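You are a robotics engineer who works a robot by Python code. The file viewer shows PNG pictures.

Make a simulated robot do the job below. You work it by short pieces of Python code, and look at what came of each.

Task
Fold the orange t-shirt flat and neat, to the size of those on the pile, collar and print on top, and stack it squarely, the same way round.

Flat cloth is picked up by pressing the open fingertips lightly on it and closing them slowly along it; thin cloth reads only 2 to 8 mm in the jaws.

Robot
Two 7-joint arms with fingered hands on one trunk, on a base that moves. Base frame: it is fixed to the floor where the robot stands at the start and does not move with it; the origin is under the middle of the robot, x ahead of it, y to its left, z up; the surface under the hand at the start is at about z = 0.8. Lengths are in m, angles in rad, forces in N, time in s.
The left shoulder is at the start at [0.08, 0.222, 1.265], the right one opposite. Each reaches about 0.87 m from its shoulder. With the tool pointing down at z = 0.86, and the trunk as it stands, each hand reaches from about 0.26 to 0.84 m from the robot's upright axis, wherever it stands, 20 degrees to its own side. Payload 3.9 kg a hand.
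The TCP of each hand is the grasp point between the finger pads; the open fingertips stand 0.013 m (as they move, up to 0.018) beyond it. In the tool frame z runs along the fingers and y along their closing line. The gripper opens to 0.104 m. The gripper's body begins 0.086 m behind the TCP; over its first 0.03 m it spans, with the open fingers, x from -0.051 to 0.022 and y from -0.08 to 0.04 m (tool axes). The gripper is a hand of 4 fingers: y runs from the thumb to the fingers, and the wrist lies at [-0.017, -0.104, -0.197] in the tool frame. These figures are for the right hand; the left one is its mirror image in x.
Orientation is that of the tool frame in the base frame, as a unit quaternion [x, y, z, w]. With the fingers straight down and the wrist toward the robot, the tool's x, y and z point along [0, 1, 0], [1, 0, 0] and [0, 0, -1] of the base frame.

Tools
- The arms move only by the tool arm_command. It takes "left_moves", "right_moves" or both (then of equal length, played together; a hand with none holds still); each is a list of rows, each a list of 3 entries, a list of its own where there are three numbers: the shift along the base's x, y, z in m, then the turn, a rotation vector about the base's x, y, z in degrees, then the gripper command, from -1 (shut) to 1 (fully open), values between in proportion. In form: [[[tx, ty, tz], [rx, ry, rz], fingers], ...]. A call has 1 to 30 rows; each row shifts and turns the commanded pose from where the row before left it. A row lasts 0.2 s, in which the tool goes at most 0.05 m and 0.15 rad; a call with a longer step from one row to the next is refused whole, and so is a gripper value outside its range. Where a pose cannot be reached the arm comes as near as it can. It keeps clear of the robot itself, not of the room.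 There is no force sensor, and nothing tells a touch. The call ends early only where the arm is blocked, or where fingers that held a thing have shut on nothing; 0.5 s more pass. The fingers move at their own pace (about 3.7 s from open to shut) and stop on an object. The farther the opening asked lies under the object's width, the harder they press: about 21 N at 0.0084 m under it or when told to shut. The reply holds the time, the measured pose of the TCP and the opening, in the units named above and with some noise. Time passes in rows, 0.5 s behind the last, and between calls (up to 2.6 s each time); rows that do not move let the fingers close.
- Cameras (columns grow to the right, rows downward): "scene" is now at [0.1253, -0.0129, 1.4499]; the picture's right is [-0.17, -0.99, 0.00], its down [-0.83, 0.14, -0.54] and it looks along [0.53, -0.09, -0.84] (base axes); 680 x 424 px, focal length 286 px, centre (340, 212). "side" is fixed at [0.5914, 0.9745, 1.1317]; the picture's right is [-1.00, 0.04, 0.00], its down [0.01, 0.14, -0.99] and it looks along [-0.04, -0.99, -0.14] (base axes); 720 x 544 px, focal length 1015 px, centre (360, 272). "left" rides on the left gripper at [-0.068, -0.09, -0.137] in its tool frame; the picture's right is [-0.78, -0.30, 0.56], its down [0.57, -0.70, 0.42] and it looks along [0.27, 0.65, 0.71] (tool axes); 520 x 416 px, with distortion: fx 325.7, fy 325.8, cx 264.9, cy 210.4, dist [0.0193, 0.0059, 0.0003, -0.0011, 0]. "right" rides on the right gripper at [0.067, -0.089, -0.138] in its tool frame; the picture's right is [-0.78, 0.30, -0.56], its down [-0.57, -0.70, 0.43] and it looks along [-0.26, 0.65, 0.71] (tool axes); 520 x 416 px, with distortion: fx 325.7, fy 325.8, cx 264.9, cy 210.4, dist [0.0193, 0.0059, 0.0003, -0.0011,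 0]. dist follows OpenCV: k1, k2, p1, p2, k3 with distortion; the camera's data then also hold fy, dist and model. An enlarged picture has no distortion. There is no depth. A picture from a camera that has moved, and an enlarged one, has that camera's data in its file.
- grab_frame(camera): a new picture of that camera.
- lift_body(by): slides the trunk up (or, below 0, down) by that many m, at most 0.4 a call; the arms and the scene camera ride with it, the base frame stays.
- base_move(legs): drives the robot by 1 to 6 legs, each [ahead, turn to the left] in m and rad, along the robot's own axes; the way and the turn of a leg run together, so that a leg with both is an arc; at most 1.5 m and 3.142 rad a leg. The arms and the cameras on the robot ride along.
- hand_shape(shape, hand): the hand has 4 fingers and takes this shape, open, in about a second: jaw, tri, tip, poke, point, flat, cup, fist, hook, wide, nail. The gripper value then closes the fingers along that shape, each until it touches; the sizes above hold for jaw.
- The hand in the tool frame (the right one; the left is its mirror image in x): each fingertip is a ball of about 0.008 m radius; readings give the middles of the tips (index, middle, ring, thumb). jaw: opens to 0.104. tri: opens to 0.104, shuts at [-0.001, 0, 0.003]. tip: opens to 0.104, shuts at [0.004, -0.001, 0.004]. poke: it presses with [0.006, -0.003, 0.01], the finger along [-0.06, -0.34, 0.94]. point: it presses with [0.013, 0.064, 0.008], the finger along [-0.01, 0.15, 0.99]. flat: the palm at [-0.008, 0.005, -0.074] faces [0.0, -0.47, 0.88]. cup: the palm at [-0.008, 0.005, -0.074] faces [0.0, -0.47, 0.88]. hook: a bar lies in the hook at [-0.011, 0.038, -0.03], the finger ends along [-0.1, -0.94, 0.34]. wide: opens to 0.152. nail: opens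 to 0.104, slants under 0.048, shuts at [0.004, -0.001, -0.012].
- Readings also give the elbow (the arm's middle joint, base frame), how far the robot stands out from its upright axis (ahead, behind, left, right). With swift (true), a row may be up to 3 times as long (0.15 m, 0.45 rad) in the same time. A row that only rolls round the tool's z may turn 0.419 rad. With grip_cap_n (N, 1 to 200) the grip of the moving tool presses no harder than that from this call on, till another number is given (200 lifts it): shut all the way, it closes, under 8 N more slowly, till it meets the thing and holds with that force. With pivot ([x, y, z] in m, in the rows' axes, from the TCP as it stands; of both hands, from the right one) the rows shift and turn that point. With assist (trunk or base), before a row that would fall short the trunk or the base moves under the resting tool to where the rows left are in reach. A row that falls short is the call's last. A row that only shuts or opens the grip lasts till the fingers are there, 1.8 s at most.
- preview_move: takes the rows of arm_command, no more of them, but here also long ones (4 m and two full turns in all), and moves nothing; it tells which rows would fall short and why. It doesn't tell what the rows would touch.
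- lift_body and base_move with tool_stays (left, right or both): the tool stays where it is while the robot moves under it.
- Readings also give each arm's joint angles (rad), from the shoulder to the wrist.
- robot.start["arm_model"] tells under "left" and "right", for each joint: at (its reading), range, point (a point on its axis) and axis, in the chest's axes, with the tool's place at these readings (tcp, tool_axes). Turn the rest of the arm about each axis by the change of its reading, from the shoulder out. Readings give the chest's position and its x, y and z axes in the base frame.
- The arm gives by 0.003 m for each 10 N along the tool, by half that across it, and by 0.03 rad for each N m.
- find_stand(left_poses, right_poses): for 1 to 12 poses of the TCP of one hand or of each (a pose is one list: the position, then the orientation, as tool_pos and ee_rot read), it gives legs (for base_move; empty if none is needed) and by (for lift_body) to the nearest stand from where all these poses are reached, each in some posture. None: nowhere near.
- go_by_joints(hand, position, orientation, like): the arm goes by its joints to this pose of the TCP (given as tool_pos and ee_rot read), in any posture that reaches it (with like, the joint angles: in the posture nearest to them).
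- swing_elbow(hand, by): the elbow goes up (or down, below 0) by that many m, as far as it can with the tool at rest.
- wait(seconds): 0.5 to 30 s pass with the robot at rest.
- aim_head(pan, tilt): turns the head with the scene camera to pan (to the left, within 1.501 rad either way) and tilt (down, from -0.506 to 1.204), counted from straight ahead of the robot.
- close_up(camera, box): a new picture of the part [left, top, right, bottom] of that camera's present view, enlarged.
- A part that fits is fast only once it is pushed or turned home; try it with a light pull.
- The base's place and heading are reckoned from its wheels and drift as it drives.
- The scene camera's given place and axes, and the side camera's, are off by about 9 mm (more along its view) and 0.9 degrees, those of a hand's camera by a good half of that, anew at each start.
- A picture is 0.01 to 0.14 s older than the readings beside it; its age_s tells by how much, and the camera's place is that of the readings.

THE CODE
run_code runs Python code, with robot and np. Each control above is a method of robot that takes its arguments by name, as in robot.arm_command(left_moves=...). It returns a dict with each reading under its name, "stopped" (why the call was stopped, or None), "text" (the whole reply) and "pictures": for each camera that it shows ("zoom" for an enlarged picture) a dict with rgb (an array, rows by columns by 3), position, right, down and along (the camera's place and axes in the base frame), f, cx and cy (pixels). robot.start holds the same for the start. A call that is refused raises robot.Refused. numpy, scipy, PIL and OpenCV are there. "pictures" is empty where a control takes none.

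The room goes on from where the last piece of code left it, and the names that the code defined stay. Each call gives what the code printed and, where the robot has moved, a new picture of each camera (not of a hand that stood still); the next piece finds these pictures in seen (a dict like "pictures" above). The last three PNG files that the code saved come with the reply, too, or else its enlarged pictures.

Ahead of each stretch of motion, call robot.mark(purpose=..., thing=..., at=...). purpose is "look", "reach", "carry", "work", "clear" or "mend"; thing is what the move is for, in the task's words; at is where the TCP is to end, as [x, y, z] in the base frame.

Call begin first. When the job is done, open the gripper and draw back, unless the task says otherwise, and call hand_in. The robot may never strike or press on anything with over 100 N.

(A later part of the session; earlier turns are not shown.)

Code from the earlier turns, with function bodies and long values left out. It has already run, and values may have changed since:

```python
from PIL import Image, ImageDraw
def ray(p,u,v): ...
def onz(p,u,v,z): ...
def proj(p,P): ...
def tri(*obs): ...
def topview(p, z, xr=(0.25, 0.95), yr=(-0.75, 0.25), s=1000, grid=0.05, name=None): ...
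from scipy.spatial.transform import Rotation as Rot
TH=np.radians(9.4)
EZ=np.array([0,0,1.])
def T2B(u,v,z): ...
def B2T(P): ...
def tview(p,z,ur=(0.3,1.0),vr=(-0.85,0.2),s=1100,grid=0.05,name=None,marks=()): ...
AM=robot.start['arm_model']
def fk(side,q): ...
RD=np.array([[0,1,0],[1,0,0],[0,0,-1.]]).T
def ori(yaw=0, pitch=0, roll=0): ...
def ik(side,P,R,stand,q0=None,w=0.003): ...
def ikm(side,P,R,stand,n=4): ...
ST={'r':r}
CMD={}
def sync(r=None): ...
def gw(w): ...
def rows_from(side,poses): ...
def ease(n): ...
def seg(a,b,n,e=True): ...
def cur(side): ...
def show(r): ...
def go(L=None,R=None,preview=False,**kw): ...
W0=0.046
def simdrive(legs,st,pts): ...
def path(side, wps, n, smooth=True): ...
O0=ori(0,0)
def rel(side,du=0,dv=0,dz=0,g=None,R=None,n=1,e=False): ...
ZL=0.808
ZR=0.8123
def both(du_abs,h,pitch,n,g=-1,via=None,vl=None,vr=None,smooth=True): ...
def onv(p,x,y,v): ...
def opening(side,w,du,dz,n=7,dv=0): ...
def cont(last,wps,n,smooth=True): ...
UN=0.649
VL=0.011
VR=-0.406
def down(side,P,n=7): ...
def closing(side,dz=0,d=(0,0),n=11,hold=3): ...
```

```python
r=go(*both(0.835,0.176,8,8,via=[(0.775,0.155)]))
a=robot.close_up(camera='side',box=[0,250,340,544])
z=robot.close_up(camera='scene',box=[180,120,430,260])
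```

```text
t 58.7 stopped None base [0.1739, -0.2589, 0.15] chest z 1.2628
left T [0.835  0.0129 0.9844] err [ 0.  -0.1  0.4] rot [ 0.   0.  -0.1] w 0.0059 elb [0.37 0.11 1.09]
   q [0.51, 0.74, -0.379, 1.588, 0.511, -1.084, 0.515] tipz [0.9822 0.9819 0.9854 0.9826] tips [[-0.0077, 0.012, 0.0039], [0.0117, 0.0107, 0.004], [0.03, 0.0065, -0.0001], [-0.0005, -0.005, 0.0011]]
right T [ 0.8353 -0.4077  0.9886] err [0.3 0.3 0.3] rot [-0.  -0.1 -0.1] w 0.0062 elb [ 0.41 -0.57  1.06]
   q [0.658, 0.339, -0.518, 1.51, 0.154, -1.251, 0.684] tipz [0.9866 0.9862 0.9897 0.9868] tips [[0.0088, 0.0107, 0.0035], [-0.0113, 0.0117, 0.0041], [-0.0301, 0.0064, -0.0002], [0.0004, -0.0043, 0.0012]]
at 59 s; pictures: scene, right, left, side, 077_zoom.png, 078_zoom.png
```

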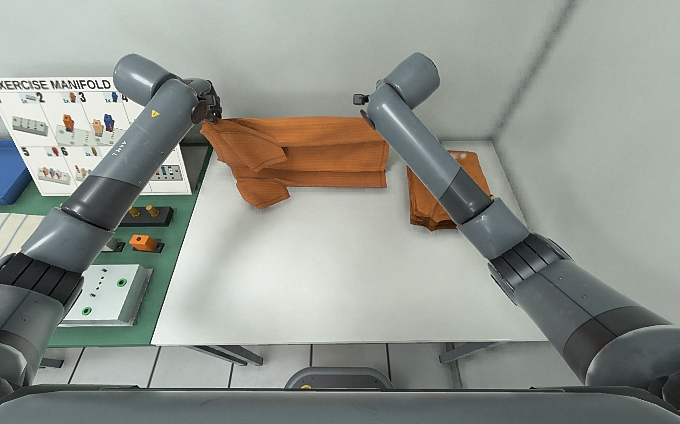

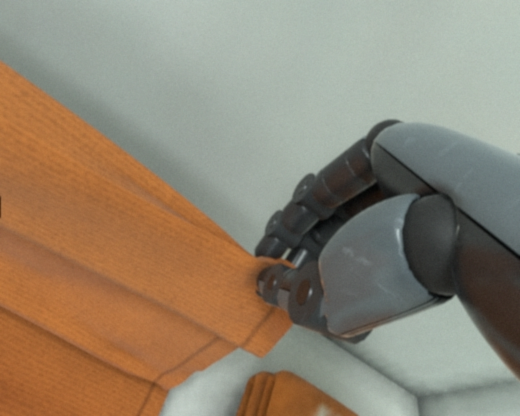

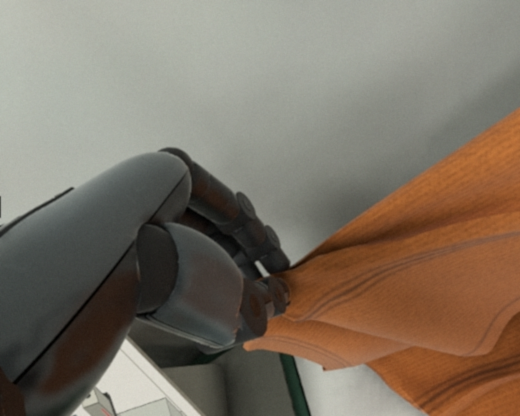

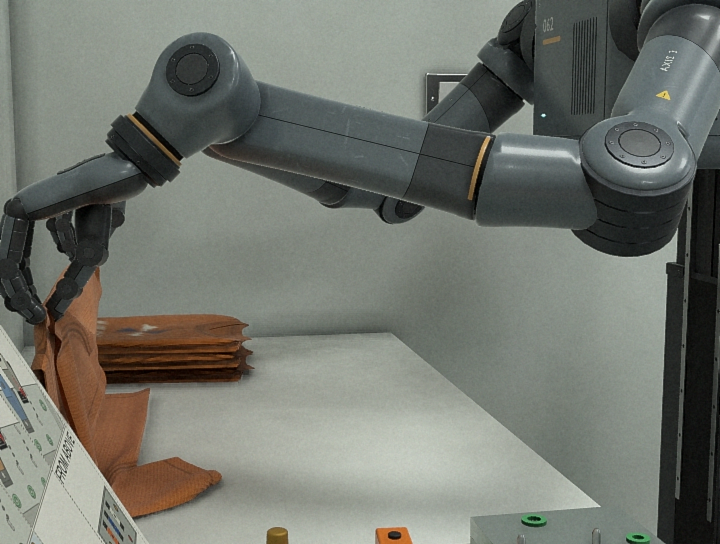

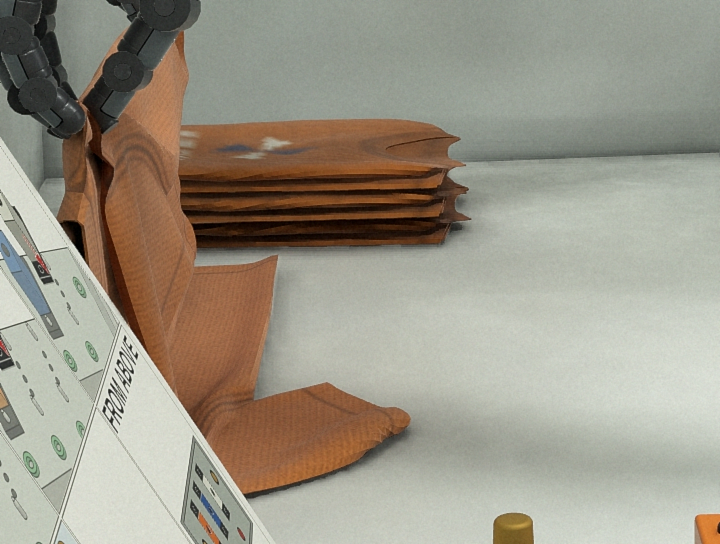

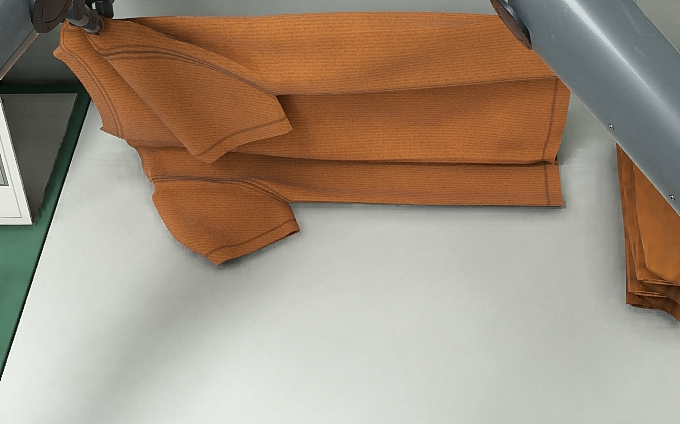

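```python
zz=z['pictures']['zoom'];za=a['pictures']['zoom']
print('tipA',onv(zz,207,162,-0.055),onv(zz,207,162,-0.065),B2T(tri((zz,207,162),(seen['left'],490,354))[0]),tri((zz,207,162),(seen['left'],490,354))[1])
print('cuffA',onv(zz,292,131,-0.15))
print('tipC',B2T(tri((zz,218,265),(za,408,420))[0]),'cuffC',B2T(tri((zz,299,231),(za,328,383))[0]),'hemC',B2T(tri((zz,563,207),(za,277,256))[0]),'armpitC',B2T(tri((zz,290,203),(za,255,399))[0]))
print('crease hem',B2T(onz(zz,557,163,0.803)),'crease mid',B2T(onz(zz,290,158,0.803)))
tview(zz,0.802,ur=(0.55,1.0),vr=(-0.55,0.15),s=1500,name='t0.png')
```

```text
tipA [ 0.7996 -0.055   0.8269] [ 0.7762 -0.065   0.8538] [ 0.79588636 -0.05817     0.8323    ] [0.0015, 0.0015]
cuffA [ 0.8037 -0.15    0.8679]
tipC [ 0.68751679 -0.07540182  0.7999    ] cuffC [ 0.72774703 -0.15260919  0.798     ] hemC [ 0.75466257 -0.42780043  0.8       ] armpitC [ 0.76667912 -0.1396944   0.7956    ]
crease hem [ 0.81351538 -0.42700808  0.803     ] crease mid [ 0.82476031 -0.1359952   0.803     ]
at 59 s; pictures: t0.png
```

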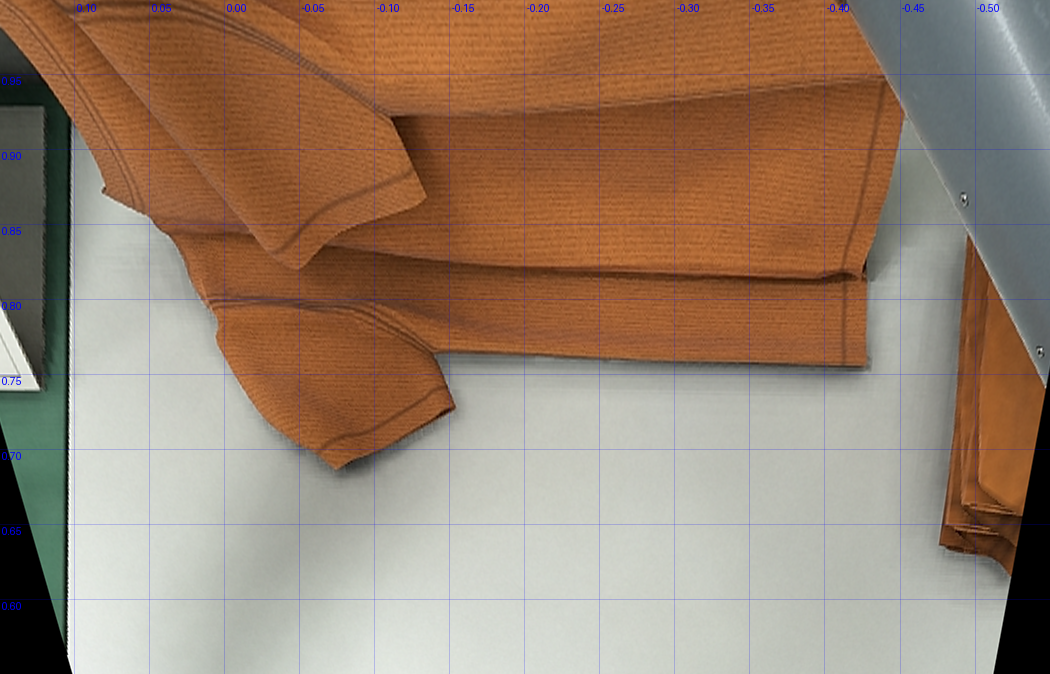

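```python
L,R=both(0.775,0.112,12,10,via=[(0.885,0.158),(0.845,0.138)])
print([tuple((B2T(p[0])[[0,2]]-[0,ZL]).round(3)) for p in L])
txt=robot.preview_move(left_moves=rows_from('left',L),right_moves=rows_from('right',R))['text'];print(txt[:100])
if txt.startswith('every row'):
    r=go(L,R)
    a=robot.close_up(camera='side',box=[0,250,340,544])
    z=robot.close_up(camera='scene',box=[180,120,430,260])
```

```text
[(np.float64(0.844), np.float64(0.173)), (np.float64(0.852), np.float64(0.168)), (np.float64(0.857), np.float64(0.162)), (np.float64(0.856), np.float64(0.155)), (np.float64(0.85), np.float64(0.147)), (np.float64(0.838), np.float64(0.139)), (np.float64(0.822), np.float64(0.131)), (np.float64(0.805), np.float64(0.123)), (np.float64(0.788), np.float64(0.117)), (np.float64(0.775), np.float64(0.112))]
every row is in reach
left fingertips at the last pose, as now bent (base frame): [[0.776, 0.134, 0.
t 61.9 stopped None base [0.1739, -0.2589, 0.15] chest z 1.2619
left T [0.7748 0.0135 0.9203] err [-0.2  0.5  0.3] rot [-0.  -0.1 -0.1] w 0.0059 elb [0.3  0.12 1.05]
   q [0.216, 0.74, -0.367, 1.763, 0.319, -0.916, 0.613] tipz [0.919  0.9186 0.9218 0.9182] tips [[-0.0077, 0.012, 0.0039], [0.0117, 0.0107, 0.004], [0.03, 0.0065, -0.0001], [-0.0005, -0.005, 0.0011]]
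right T [ 0.7746 -0.4084  0.9245] err [-0.4 -0.4  0.2] rot [-0.2 -0.2 -0. ] w 0.0062 elb [ 0.33 -0.59  1.02]
   q [0.38, 0.358, -0.581, 1.691, -0.054, -1.131, 0.771] tipz [0.9233 0.923  0.9261 0.9224] tips [[0.0088, 0.0107, 0.0035], [-0.0113, 0.0117, 0.0041], [-0.0301, 0.0064, -0.0002], [0.0004, -0.0043, 0.0012]]
at 62 s; pictures: scene, right, left, side, 082_zoom.png, 083_zoom.png
```

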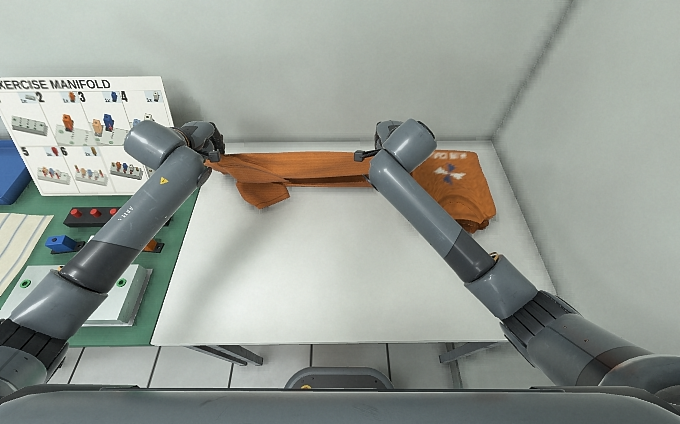

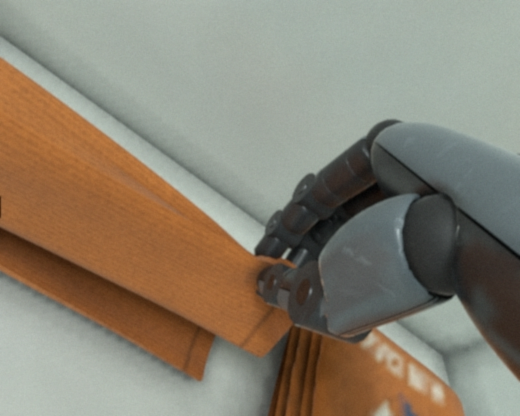

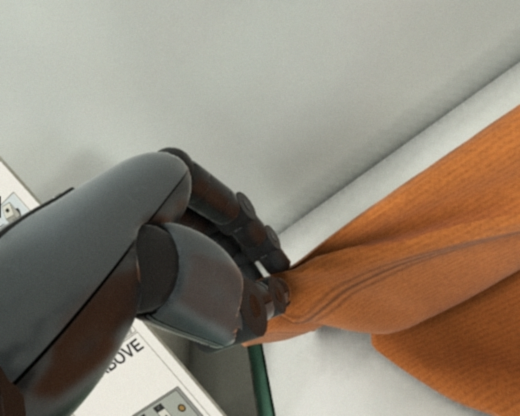

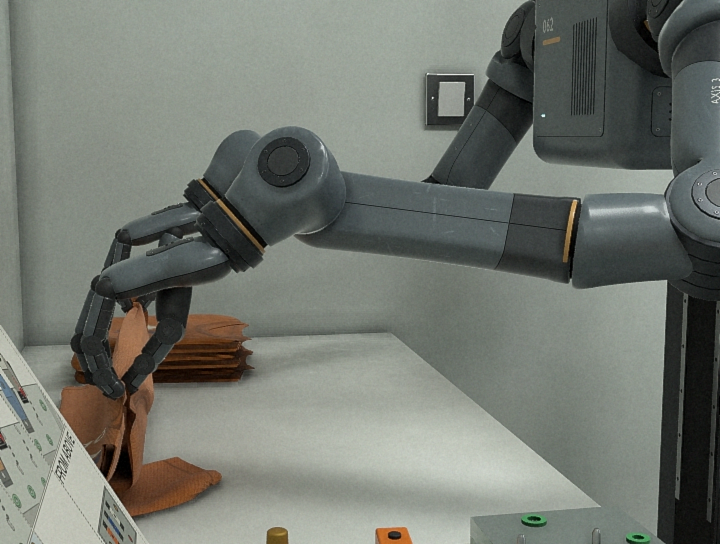

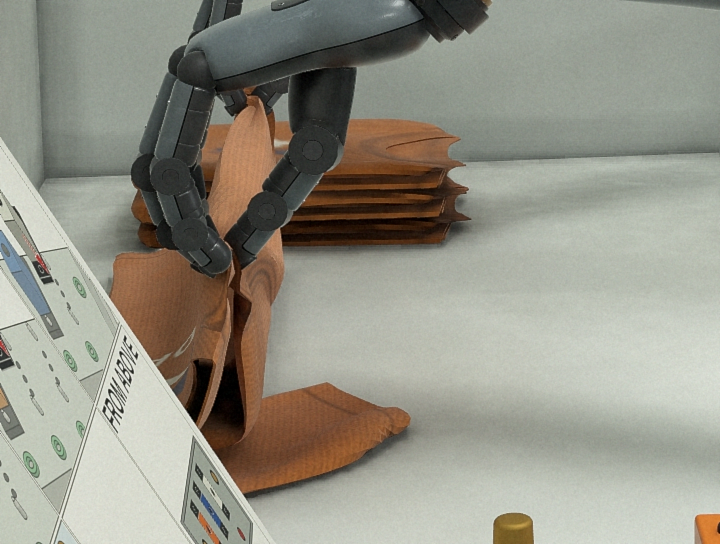

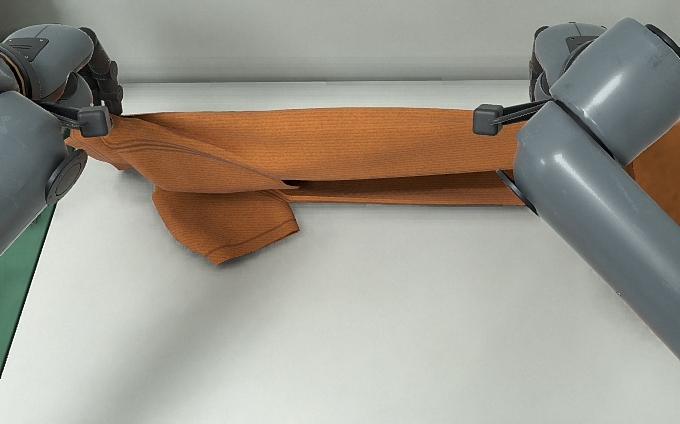

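```python
r=go(*both(0.70,0.036,18,9,via=[(0.745,0.06)]))
a=robot.close_up(camera='side',box=[40,280,380,544])
z=robot.close_up(camera='scene',box=[180,120,430,260])
```

```text
t 64.9 stopped None base [0.1739, -0.2589, 0.15] chest z 1.2624
left T [0.6998 0.0132 0.8448] err [-0.2  0.2  0.8] rot [-0.  -0.3 -0. ] w 0.0059 elb [0.2  0.1  1.02]
   q [-0.12, 0.616, -0.328, 1.824, -0.021, -0.639, 0.693] tipz [0.8449 0.8444 0.8466 0.8428] tips [[-0.0077, 0.012, 0.0039], [0.0117, 0.0107, 0.004], [0.0298, 0.0051, -0.0002], [-0.0009, -0.0034, 0.001]]
right T [ 0.7003 -0.408   0.8481] err [ 0.3  0.  -0.2] rot [-0.  -0.1  0.1] w 0.0062 elb [ 0.24 -0.6   0.99]
   q [0.07, 0.379, -0.663, 1.756, -0.398, -0.883, 0.962] tipz [0.8481 0.8478 0.8503 0.8456] tips [[0.0088, 0.0107, 0.0035], [-0.0113, 0.0117, 0.0041], [-0.0301, 0.0064, -0.0002], [0.0004, -0.0043, 0.0012]]
at 65 s; pictures: scene, right, left, side, 086_zoom.png, 087_zoom.png
```

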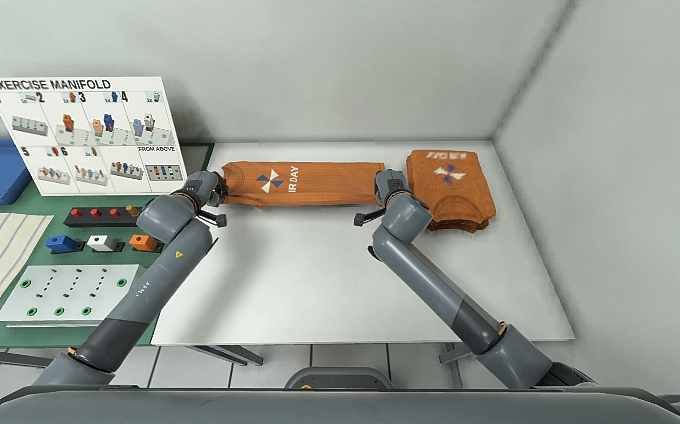

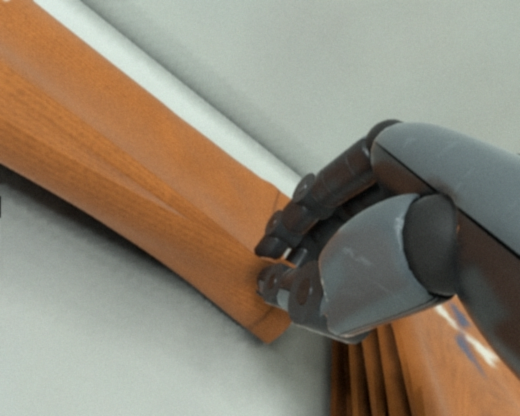

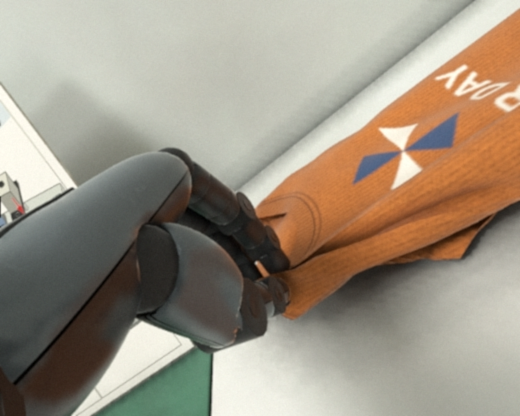

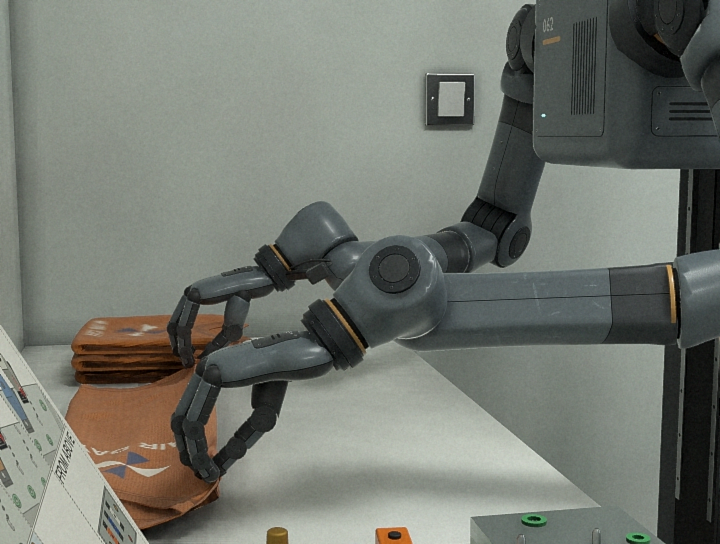

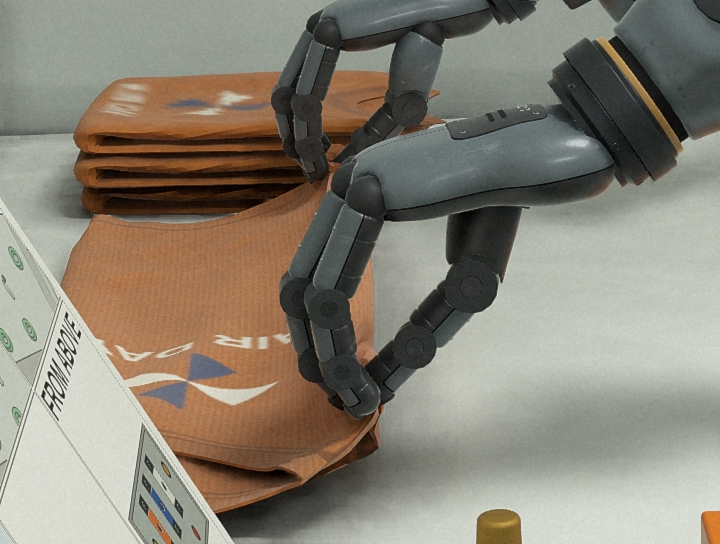

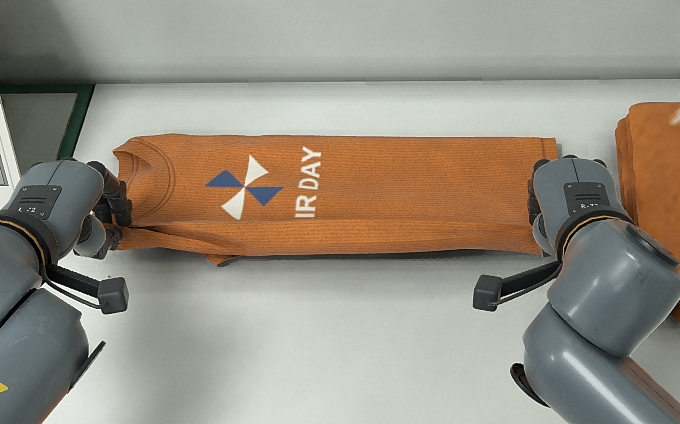

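```python
O=ori(0,24)
L=path('left',[(T2B(0.663,VL+0.002,ZL+0.010),O,-1)],5);R=path('right',[(T2B(0.660,VR-0.002,ZR+0.008),O,-1)],5)
r=go(L,R)
a=robot.close_up(camera='side',box=[40,320,340,544])['pictures']['zoom'];Image.fromarray(a['rgb']).save('s.png')
z=robot.close_up(camera='scene',box=[180,120,430,260])['pictures']['zoom'];tview(z,0.806,ur=(0.55,0.95),vr=(-0.55,0.15),s=1500,name='t0.png')
```

```text
t 66.5 stopped None base [0.1739, -0.2589, 0.15] chest z 1.2624
left T [0.6622 0.0134 0.8185] err [-0.8  0.4  0.5] rot [-0.1 -0.1 -0.1] w 0.0059 elb [0.15 0.06 1.01]
   q [-0.291, 0.471, -0.262, 1.806, -0.239, -0.414, 0.707] tipz [0.8199 0.8192 0.8207 0.8162] tips [[-0.0077, 0.012, 0.0039], [0.0117, 0.0107, 0.004], [0.0298, 0.0051, -0.0002], [-0.0009, -0.0034, 0.001]]
right T [ 0.6601 -0.4079  0.8194] err [ 0.1  0.1 -0.9] rot [-0.1 -0.1  0.2] w 0.0059 elb [ 0.18 -0.59  0.99]
   q [-0.112, 0.356, -0.66, 1.735, -0.726, -0.695, 1.15] tipz [0.8206 0.8204 0.8222 0.8165] tips [[0.0088, 0.0107, 0.0035], [-0.0113, 0.0117, 0.0041], [-0.0301, 0.0064, -0.0002], [0.0004, -0.0043, 0.0012]]
at 67 s; pictures: scene, right, left, side, s.png, t0.png
```

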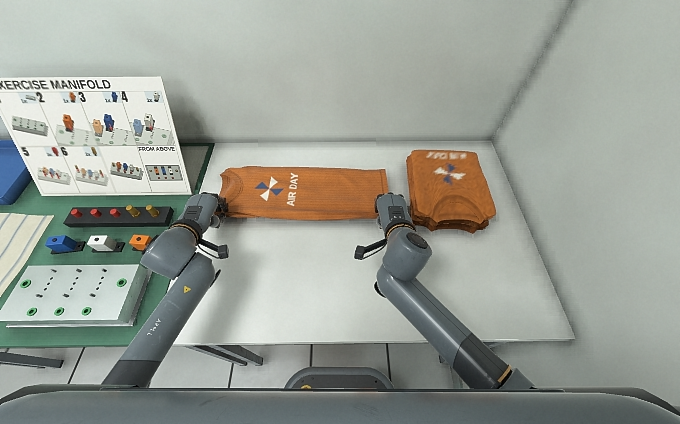

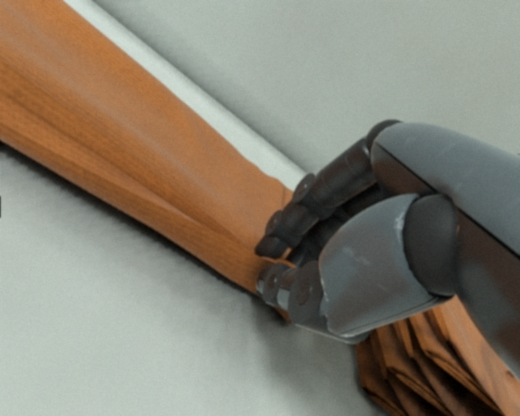

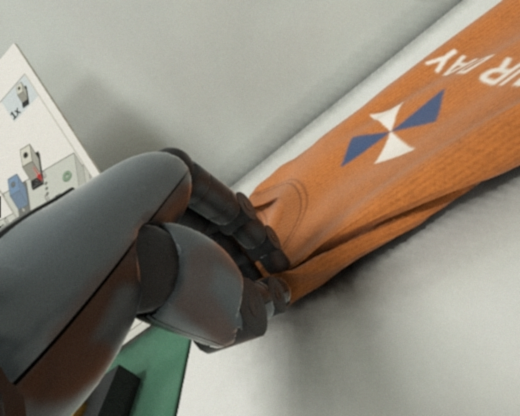

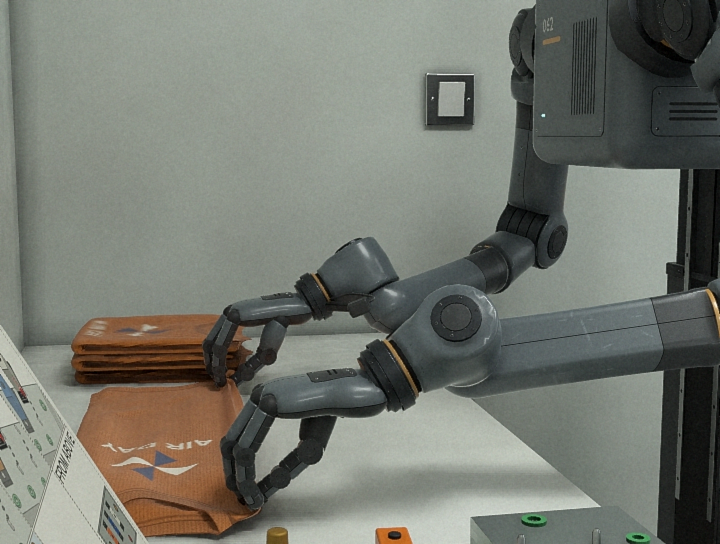

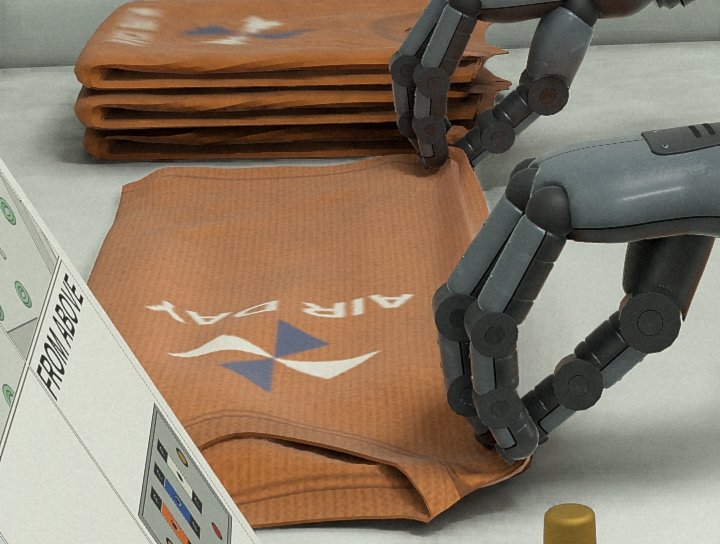

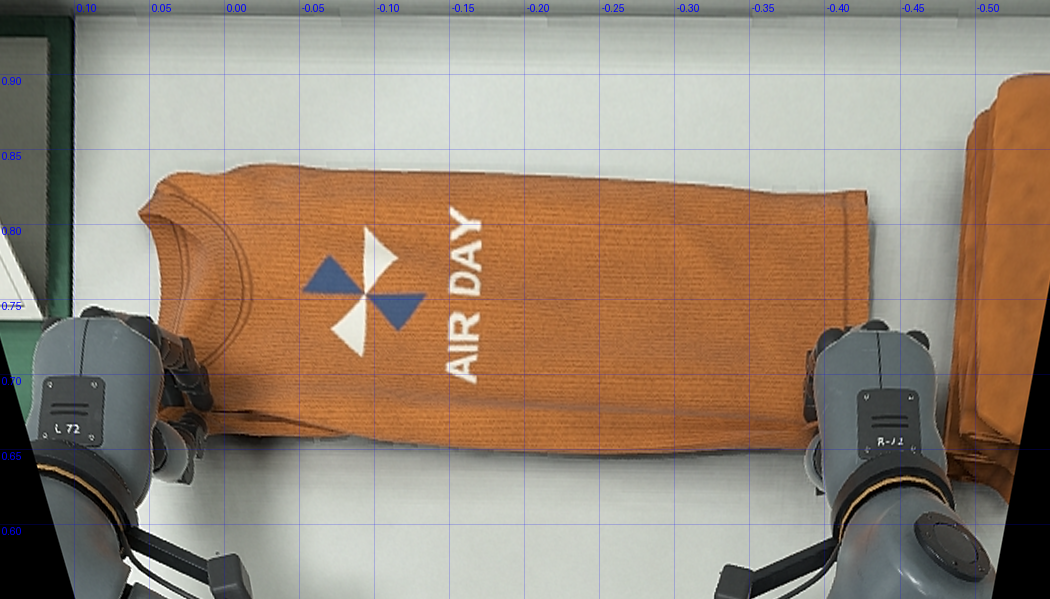

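```python
robot.mark(purpose='clear',thing='orange t-shirt, let go of the near fold',at=[float(x) for x in T2B(0.62,VR,0.93)])
def release(side,du,dz,R1,w=W0,n=7,dv=0):
    a=cur(side);s=seg(a,(a[0]+T2B(du,dv,dz),R1,a[2]),n,False)
    return [(p,R,gw(0.006+(w-0.006)*(i+1)/n)) for i,(p,R,g) in enumerate(s)]
Lo=rel('left',du=-0.006)
Ro=rel('right',du=-0.005)
_c=dict(CMD)
CMD['left']=(Lo[-1][0],Lo[-1][1]);CMD['right']=(Ro[-1][0],Ro[-1][1])
Lo+=release('left',-0.028,0.002,ori(0,12));Ro+=release('right',-0.028,0.002,ori(0,12))
CMD.update(_c)
Lo+=cont(Lo[-1],[(T2B(0.61,VL,0.86),O0,gw(W0)),(T2B(0.63,VL-0.02,0.92),O0,gw(W0))],7)
Ro+=cont(Ro[-1],[(T2B(0.61,VR,0.86),O0,gw(W0)),(T2B(0.57,VR+0.02,0.92),O0,gw(W0))],7)
txt=robot.preview_move(left_moves=rows_from('left',Lo),right_moves=rows_from('right',Ro))['text'];print(txt[:100])
if txt.startswith('every row'):
    r=go(Lo,Ro)
    a=robot.close_up(camera='side',box=[40,320,340,544])['pictures']['zoom'];Image.fromarray(a['rgb']).save('s.png')
    z=robot.close_up(camera='scene',box=[180,120,430,260])['pictures']['zoom'];tview(z,0.806,ur=(0.55,0.95),vr=(-0.55,0.15),s=1500,name='t0.png')
```

```text
every row is in reach
left fingertips at the last pose, as now bent (base frame): [[0.636, 0.088, 0.
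t 70.1 stopped None base [0.1739, -0.2589, 0.15] chest z 1.262
left T [ 0.6302 -0.0086  0.9207] err [0.2 0.4 0.7] rot [ 0.2 -0.1  0. ] w 0.0445 elb [0.21 0.15 1.07]
   q [-0.091, 0.866, -0.305, 2.217, 0.374, -1.203, 0.703] tipz [0.9161 0.9166 0.9213 0.9167] tips [[-0.0103, 0.0301, 0.0046], [0.0107, 0.0308, 0.0042], [0.0329, 0.0307, -0.0004], [-0.0004, -0.0321, 0.0039]]
right T [ 0.5708 -0.3863  0.9205] err [ 0.8 -0.3  0.5] rot [ 0.1 -0.3  0.3] w 0.0459 elb [ 0.21 -0.6   0.99]
   q [-0.024, 0.387, -0.719, 2.258, -0.18, -1.506, 0.773] tipz [0.9165 0.9171 0.9202 0.9171] tips [[0.0094, 0.0311, 0.0042], [-0.011, 0.0315, 0.0036], [-0.0323, 0.0312, 0.0004], [0.0004, -0.0308, 0.0032]]
at 70 s; pictures: scene, right, left, side, s.png, t0.png
```

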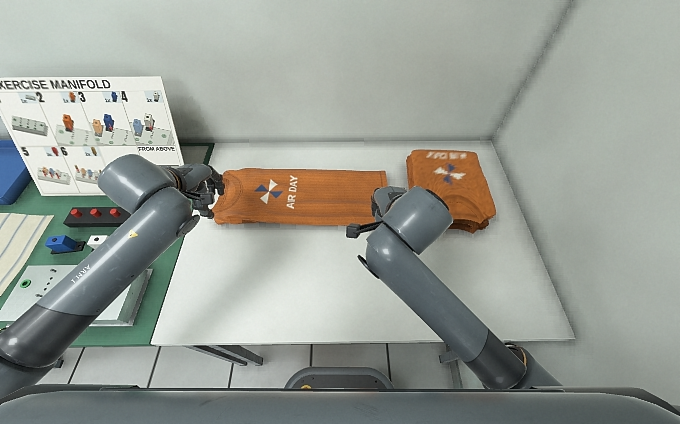

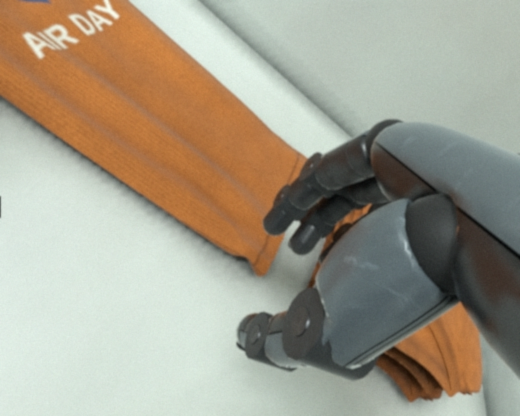

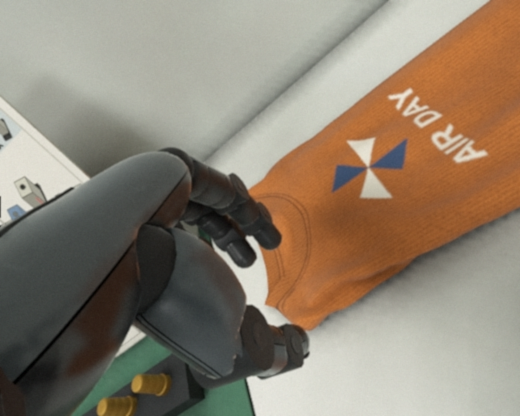

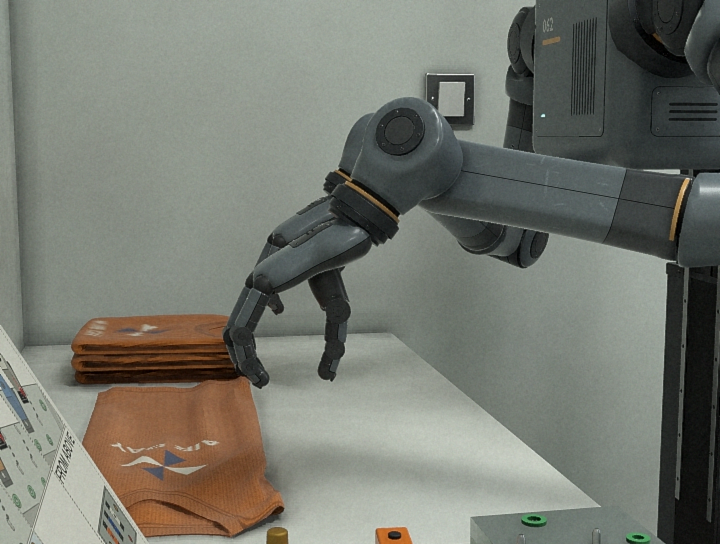

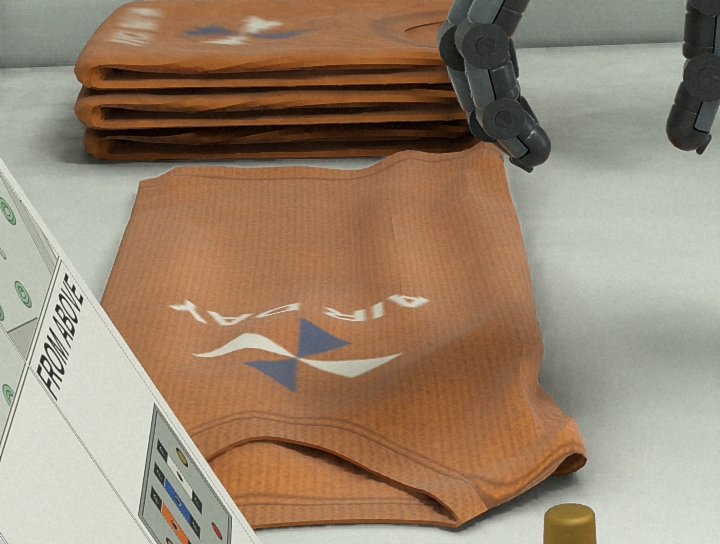

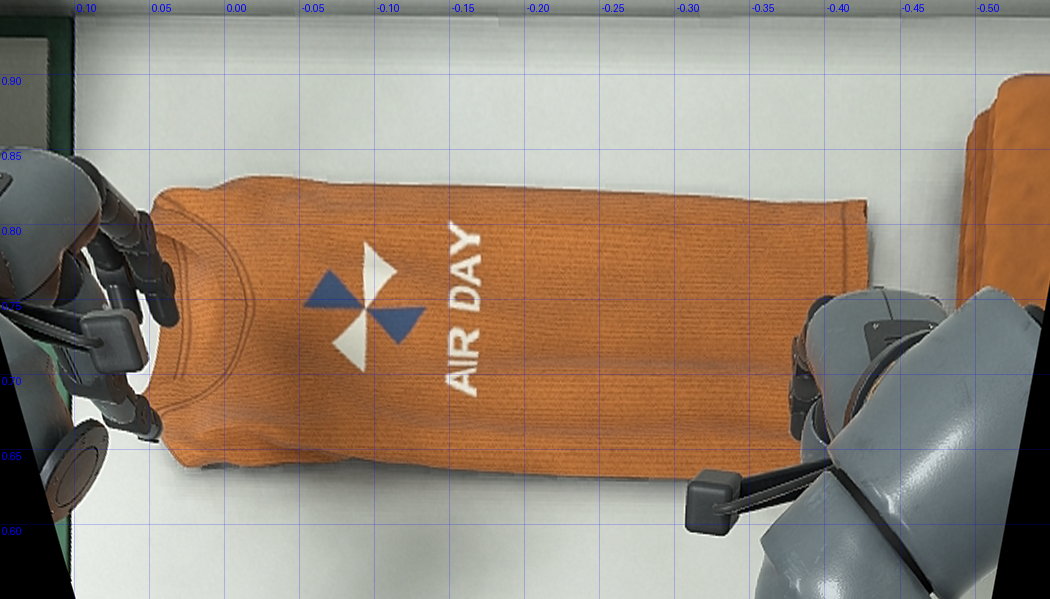

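```python
pv=robot.preview_move(right_moves=[[[0,0,0.01],[0,0,0],0]]);print(pv.keys())
def jac(side,q):
    m=AM[side];R=np.eye(3);t=np.zeros(3);ax=[];pts=[]
    for a,p,q0,qi in zip(m['axis'],m['point'],m['at'],q):
        a=np.array(a);a=a/np.linalg.norm(a);p=np.array(p)
        pts.append(R@p+t);ax.append(R@a)
        th=qi-q0;K=np.array([[0,-a[2],a[1]],[a[2],0,-a[0]],[-a[1],a[0],0]])
        Ri=np.eye(3)+np.sin(th)*K+(1-np.cos(th))*K@K
        t=t+R@(p-Ri@p);R=R@Ri
    tcp=R@np.array(m['tcp'])+t
    J=np.array([np.r_[np.cross(a,tcp-p),a] for a,p in zip(ax,pts)]).T
    return tcp,R@np.array(m['tool_axes']).T,np.array(pts),np.array(ax),J
def emul(side,q,poses,stand,sub=3):
    su,sv,hd,cz=stand;C=T2B(su,sv,cz);Rc=Rot.from_euler('z',TH+np.radians(hd)).as_matrix()
    rg=np.array(AM[side]['range']);lo,hi=rg[:,0]+0.03,rg[:,1]-0.03
    q=np.array(q,float);out=[]
    for P,R,*_ in poses:
        p=Rc.T@(P-C);Rr=Rc.T@R
        for it in range(12):
            a,b,pts,ax,J=jac(side,q)
            e=np.r_[p-a,0.3*Rot.from_matrix(Rr@b.T).as_rotvec()];J[3:]*=0.3
            if np.linalg.norm(e)<2e-4:break
            free=np.ones(7,bool)
            for k in range(3):
                Jf=J*free;dq=Jf.T@np.linalg.solve(Jf@Jf.T+4e-4*np.eye(6),e)
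                bad=((q+dq>hi)&(q>hi-1e-3))|((q+dq<lo)&(q<lo+1e-3))
                if not bad.any():break
                free&=~bad
            q=np.clip(q+dq*min(1,0.15/np.abs(dq).max()),lo,hi)
        out.append((q.copy(),np.linalg.norm(e),B2T(pts@Rc.T+C),B2T(ax@Rc.T)))
    return out
s0=(0,0,-np.degrees(TH),1.2622)
for s,P in(('left',[0.47,0.31,1.03]),('right',[0.45,-0.05,1.03])):
    a=(np.array(robot.start[s+'_tool_pos']),Rot.from_quat(robot.start[s+'_ee_rot']).as_matrix(),0)
    o=emul(s,AM[s]['at'],seg(a,(np.array(P),RD,0),20),s0);print(o[-1][0].round(3),o[-1][1])
stn=(0.1294,-0.2838,-0.8,1.2622)
o=emul('right',[0.658,0.339,-0.518,1.51,0.154,-1.251,0.684],seg((T2B(0.835,-0.408,0.9886),ori(0,8),0),(T2B(0.66,-0.408,0.82),ori(0,24),0),20),stn);print(o[-1][0].round(3),'real',[-0.112,0.356,-0.66,1.735,-0.726,-0.695,1.15])
o=emul('left',[0.51,0.74,-0.379,1.588,0.511,-1.084,0.515],seg((T2B(0.835,0.013,0.984),ori(0,8),0),(T2B(0.662,0.013,0.818),ori(0,24),0),20),stn);print(o[-1][0].round(3),'real',[-0.291,0.471,-0.262,1.806,-0.239,-0.414,0.707])
sc=seen['scene']
for n,(x,y,z) in dict(lfoot=(262,362,0),lfoot2=(243,365,0),rfoot=(440,360,0),rleg=(455,388,0),bl=(284,388,.25),br=(392,388,.25),bf=(340,367,.25)).items():print(n,B2T(onz(sc,x,y,z)).round(3))
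a=robot.close_up(camera='scene',box=[160,320,540,400])
```

```text
dict_keys(['stopped', 'text', 'every row is in reach', 'right fingertips at the last pose, as now bent (base frame)', 'pictures'])
[-0.107  0.888  0.02   2.424  0.642 -1.468  0.591] 9.331745261402284e-05
[ 0.165 -0.014 -0.674  2.254 -0.344 -1.867  0.552] 7.321120979097685e-05
[-0.102  0.367 -0.666  1.735 -0.718 -0.704  1.158] real [-0.112, 0.356, -0.66, 1.735, -0.726, -0.695, 1.15]
[-0.284  0.476 -0.27   1.804 -0.244 -0.422  0.717] real [-0.291, 0.471, -0.262, 1.806, -0.239, -0.414, 0.707]
lfoot [ 0.392  0.063 -0.   ]
lfoot2 [0.382 0.147 0.   ]
rfoot [ 0.389 -0.741  0.   ]
rleg [ 0.281 -0.783  0.   ]
bl [ 0.285 -0.087  0.25 ]
br [ 0.28  -0.473  0.25 ]
bf [ 0.349 -0.288  0.25 ]
at 70 s; pictures: scene, side, 099_zoom.png
```

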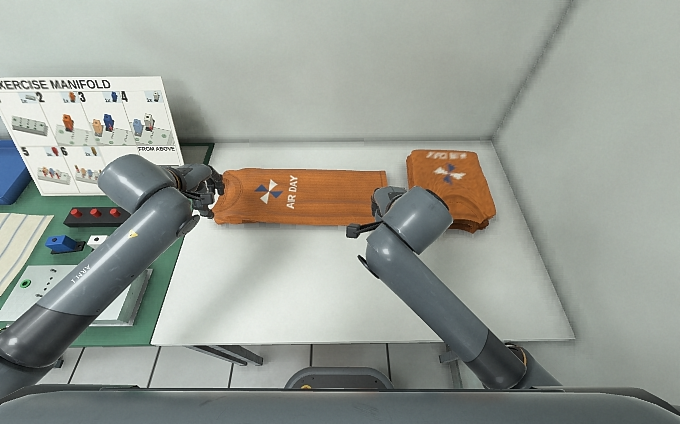

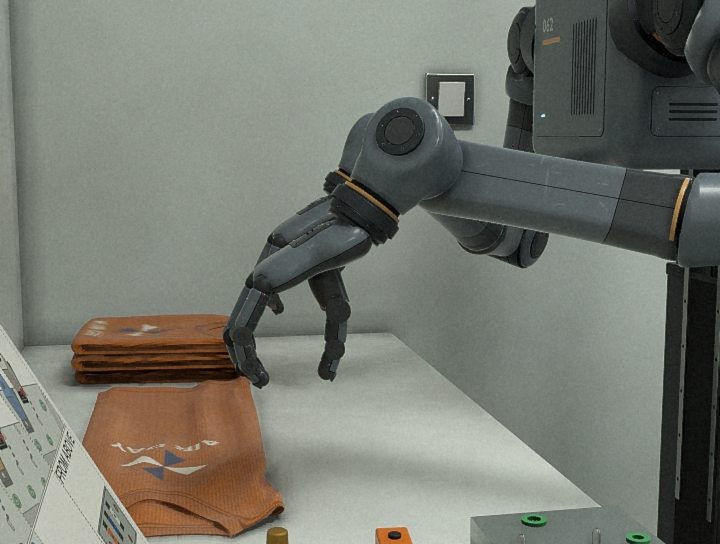

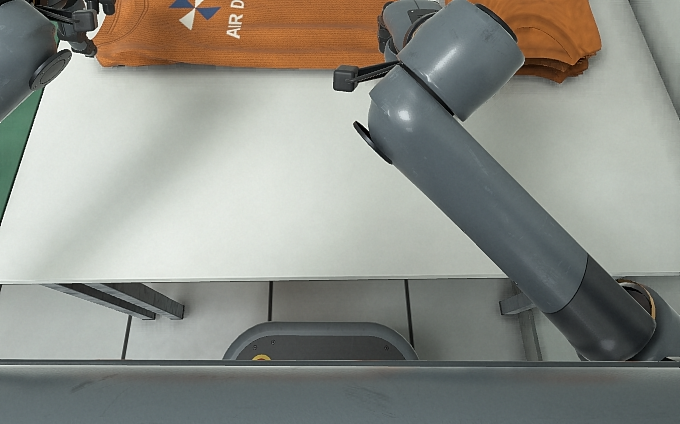

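```python
r=ST['r']
def drawmodel(p,name,sc=2):
    I=Image.fromarray(p['rgb']).resize((p['rgb'].shape[1]*sc,p['rgb'].shape[0]*sc),Image.LANCZOS);d=ImageDraw.Draw(I)
    C=np.array(r['chest position']);Rc=np.array(r['chest axes']).T
    for s in('left','right'):
        tcp,Rt,pts,ax,J=jac(s,r[s+'_joint angles'])
        W=pts@Rc.T+C;A=ax@Rc.T
        uv=proj(p,np.r_[W[[1,3,4,5,6]],[Rc@tcp+C]])*sc
        d.line([tuple(x) for x in uv],fill=(0,255,0),width=2)
        for k in(-0.1,-0.05,0,0.05,0.1):
            x,y=proj(p,W[5]+k*A[5])*sc;d.ellipse([x-3,y-3,x+3,y+3],fill=(255,0,0) if k>0 else (0,0,255))
    I.save(name)
drawmodel(seen['scene'],'m1.png');drawmodel(seen['side'],'m2.png',1)
a=robot.close_up(camera='scene',box=[440,100,540,170])['pictures']['zoom'];Image.fromarray(a['rgb']).save('s.png')
```

```text
at 70 s; pictures: m1.png, m2.png, s.png
```

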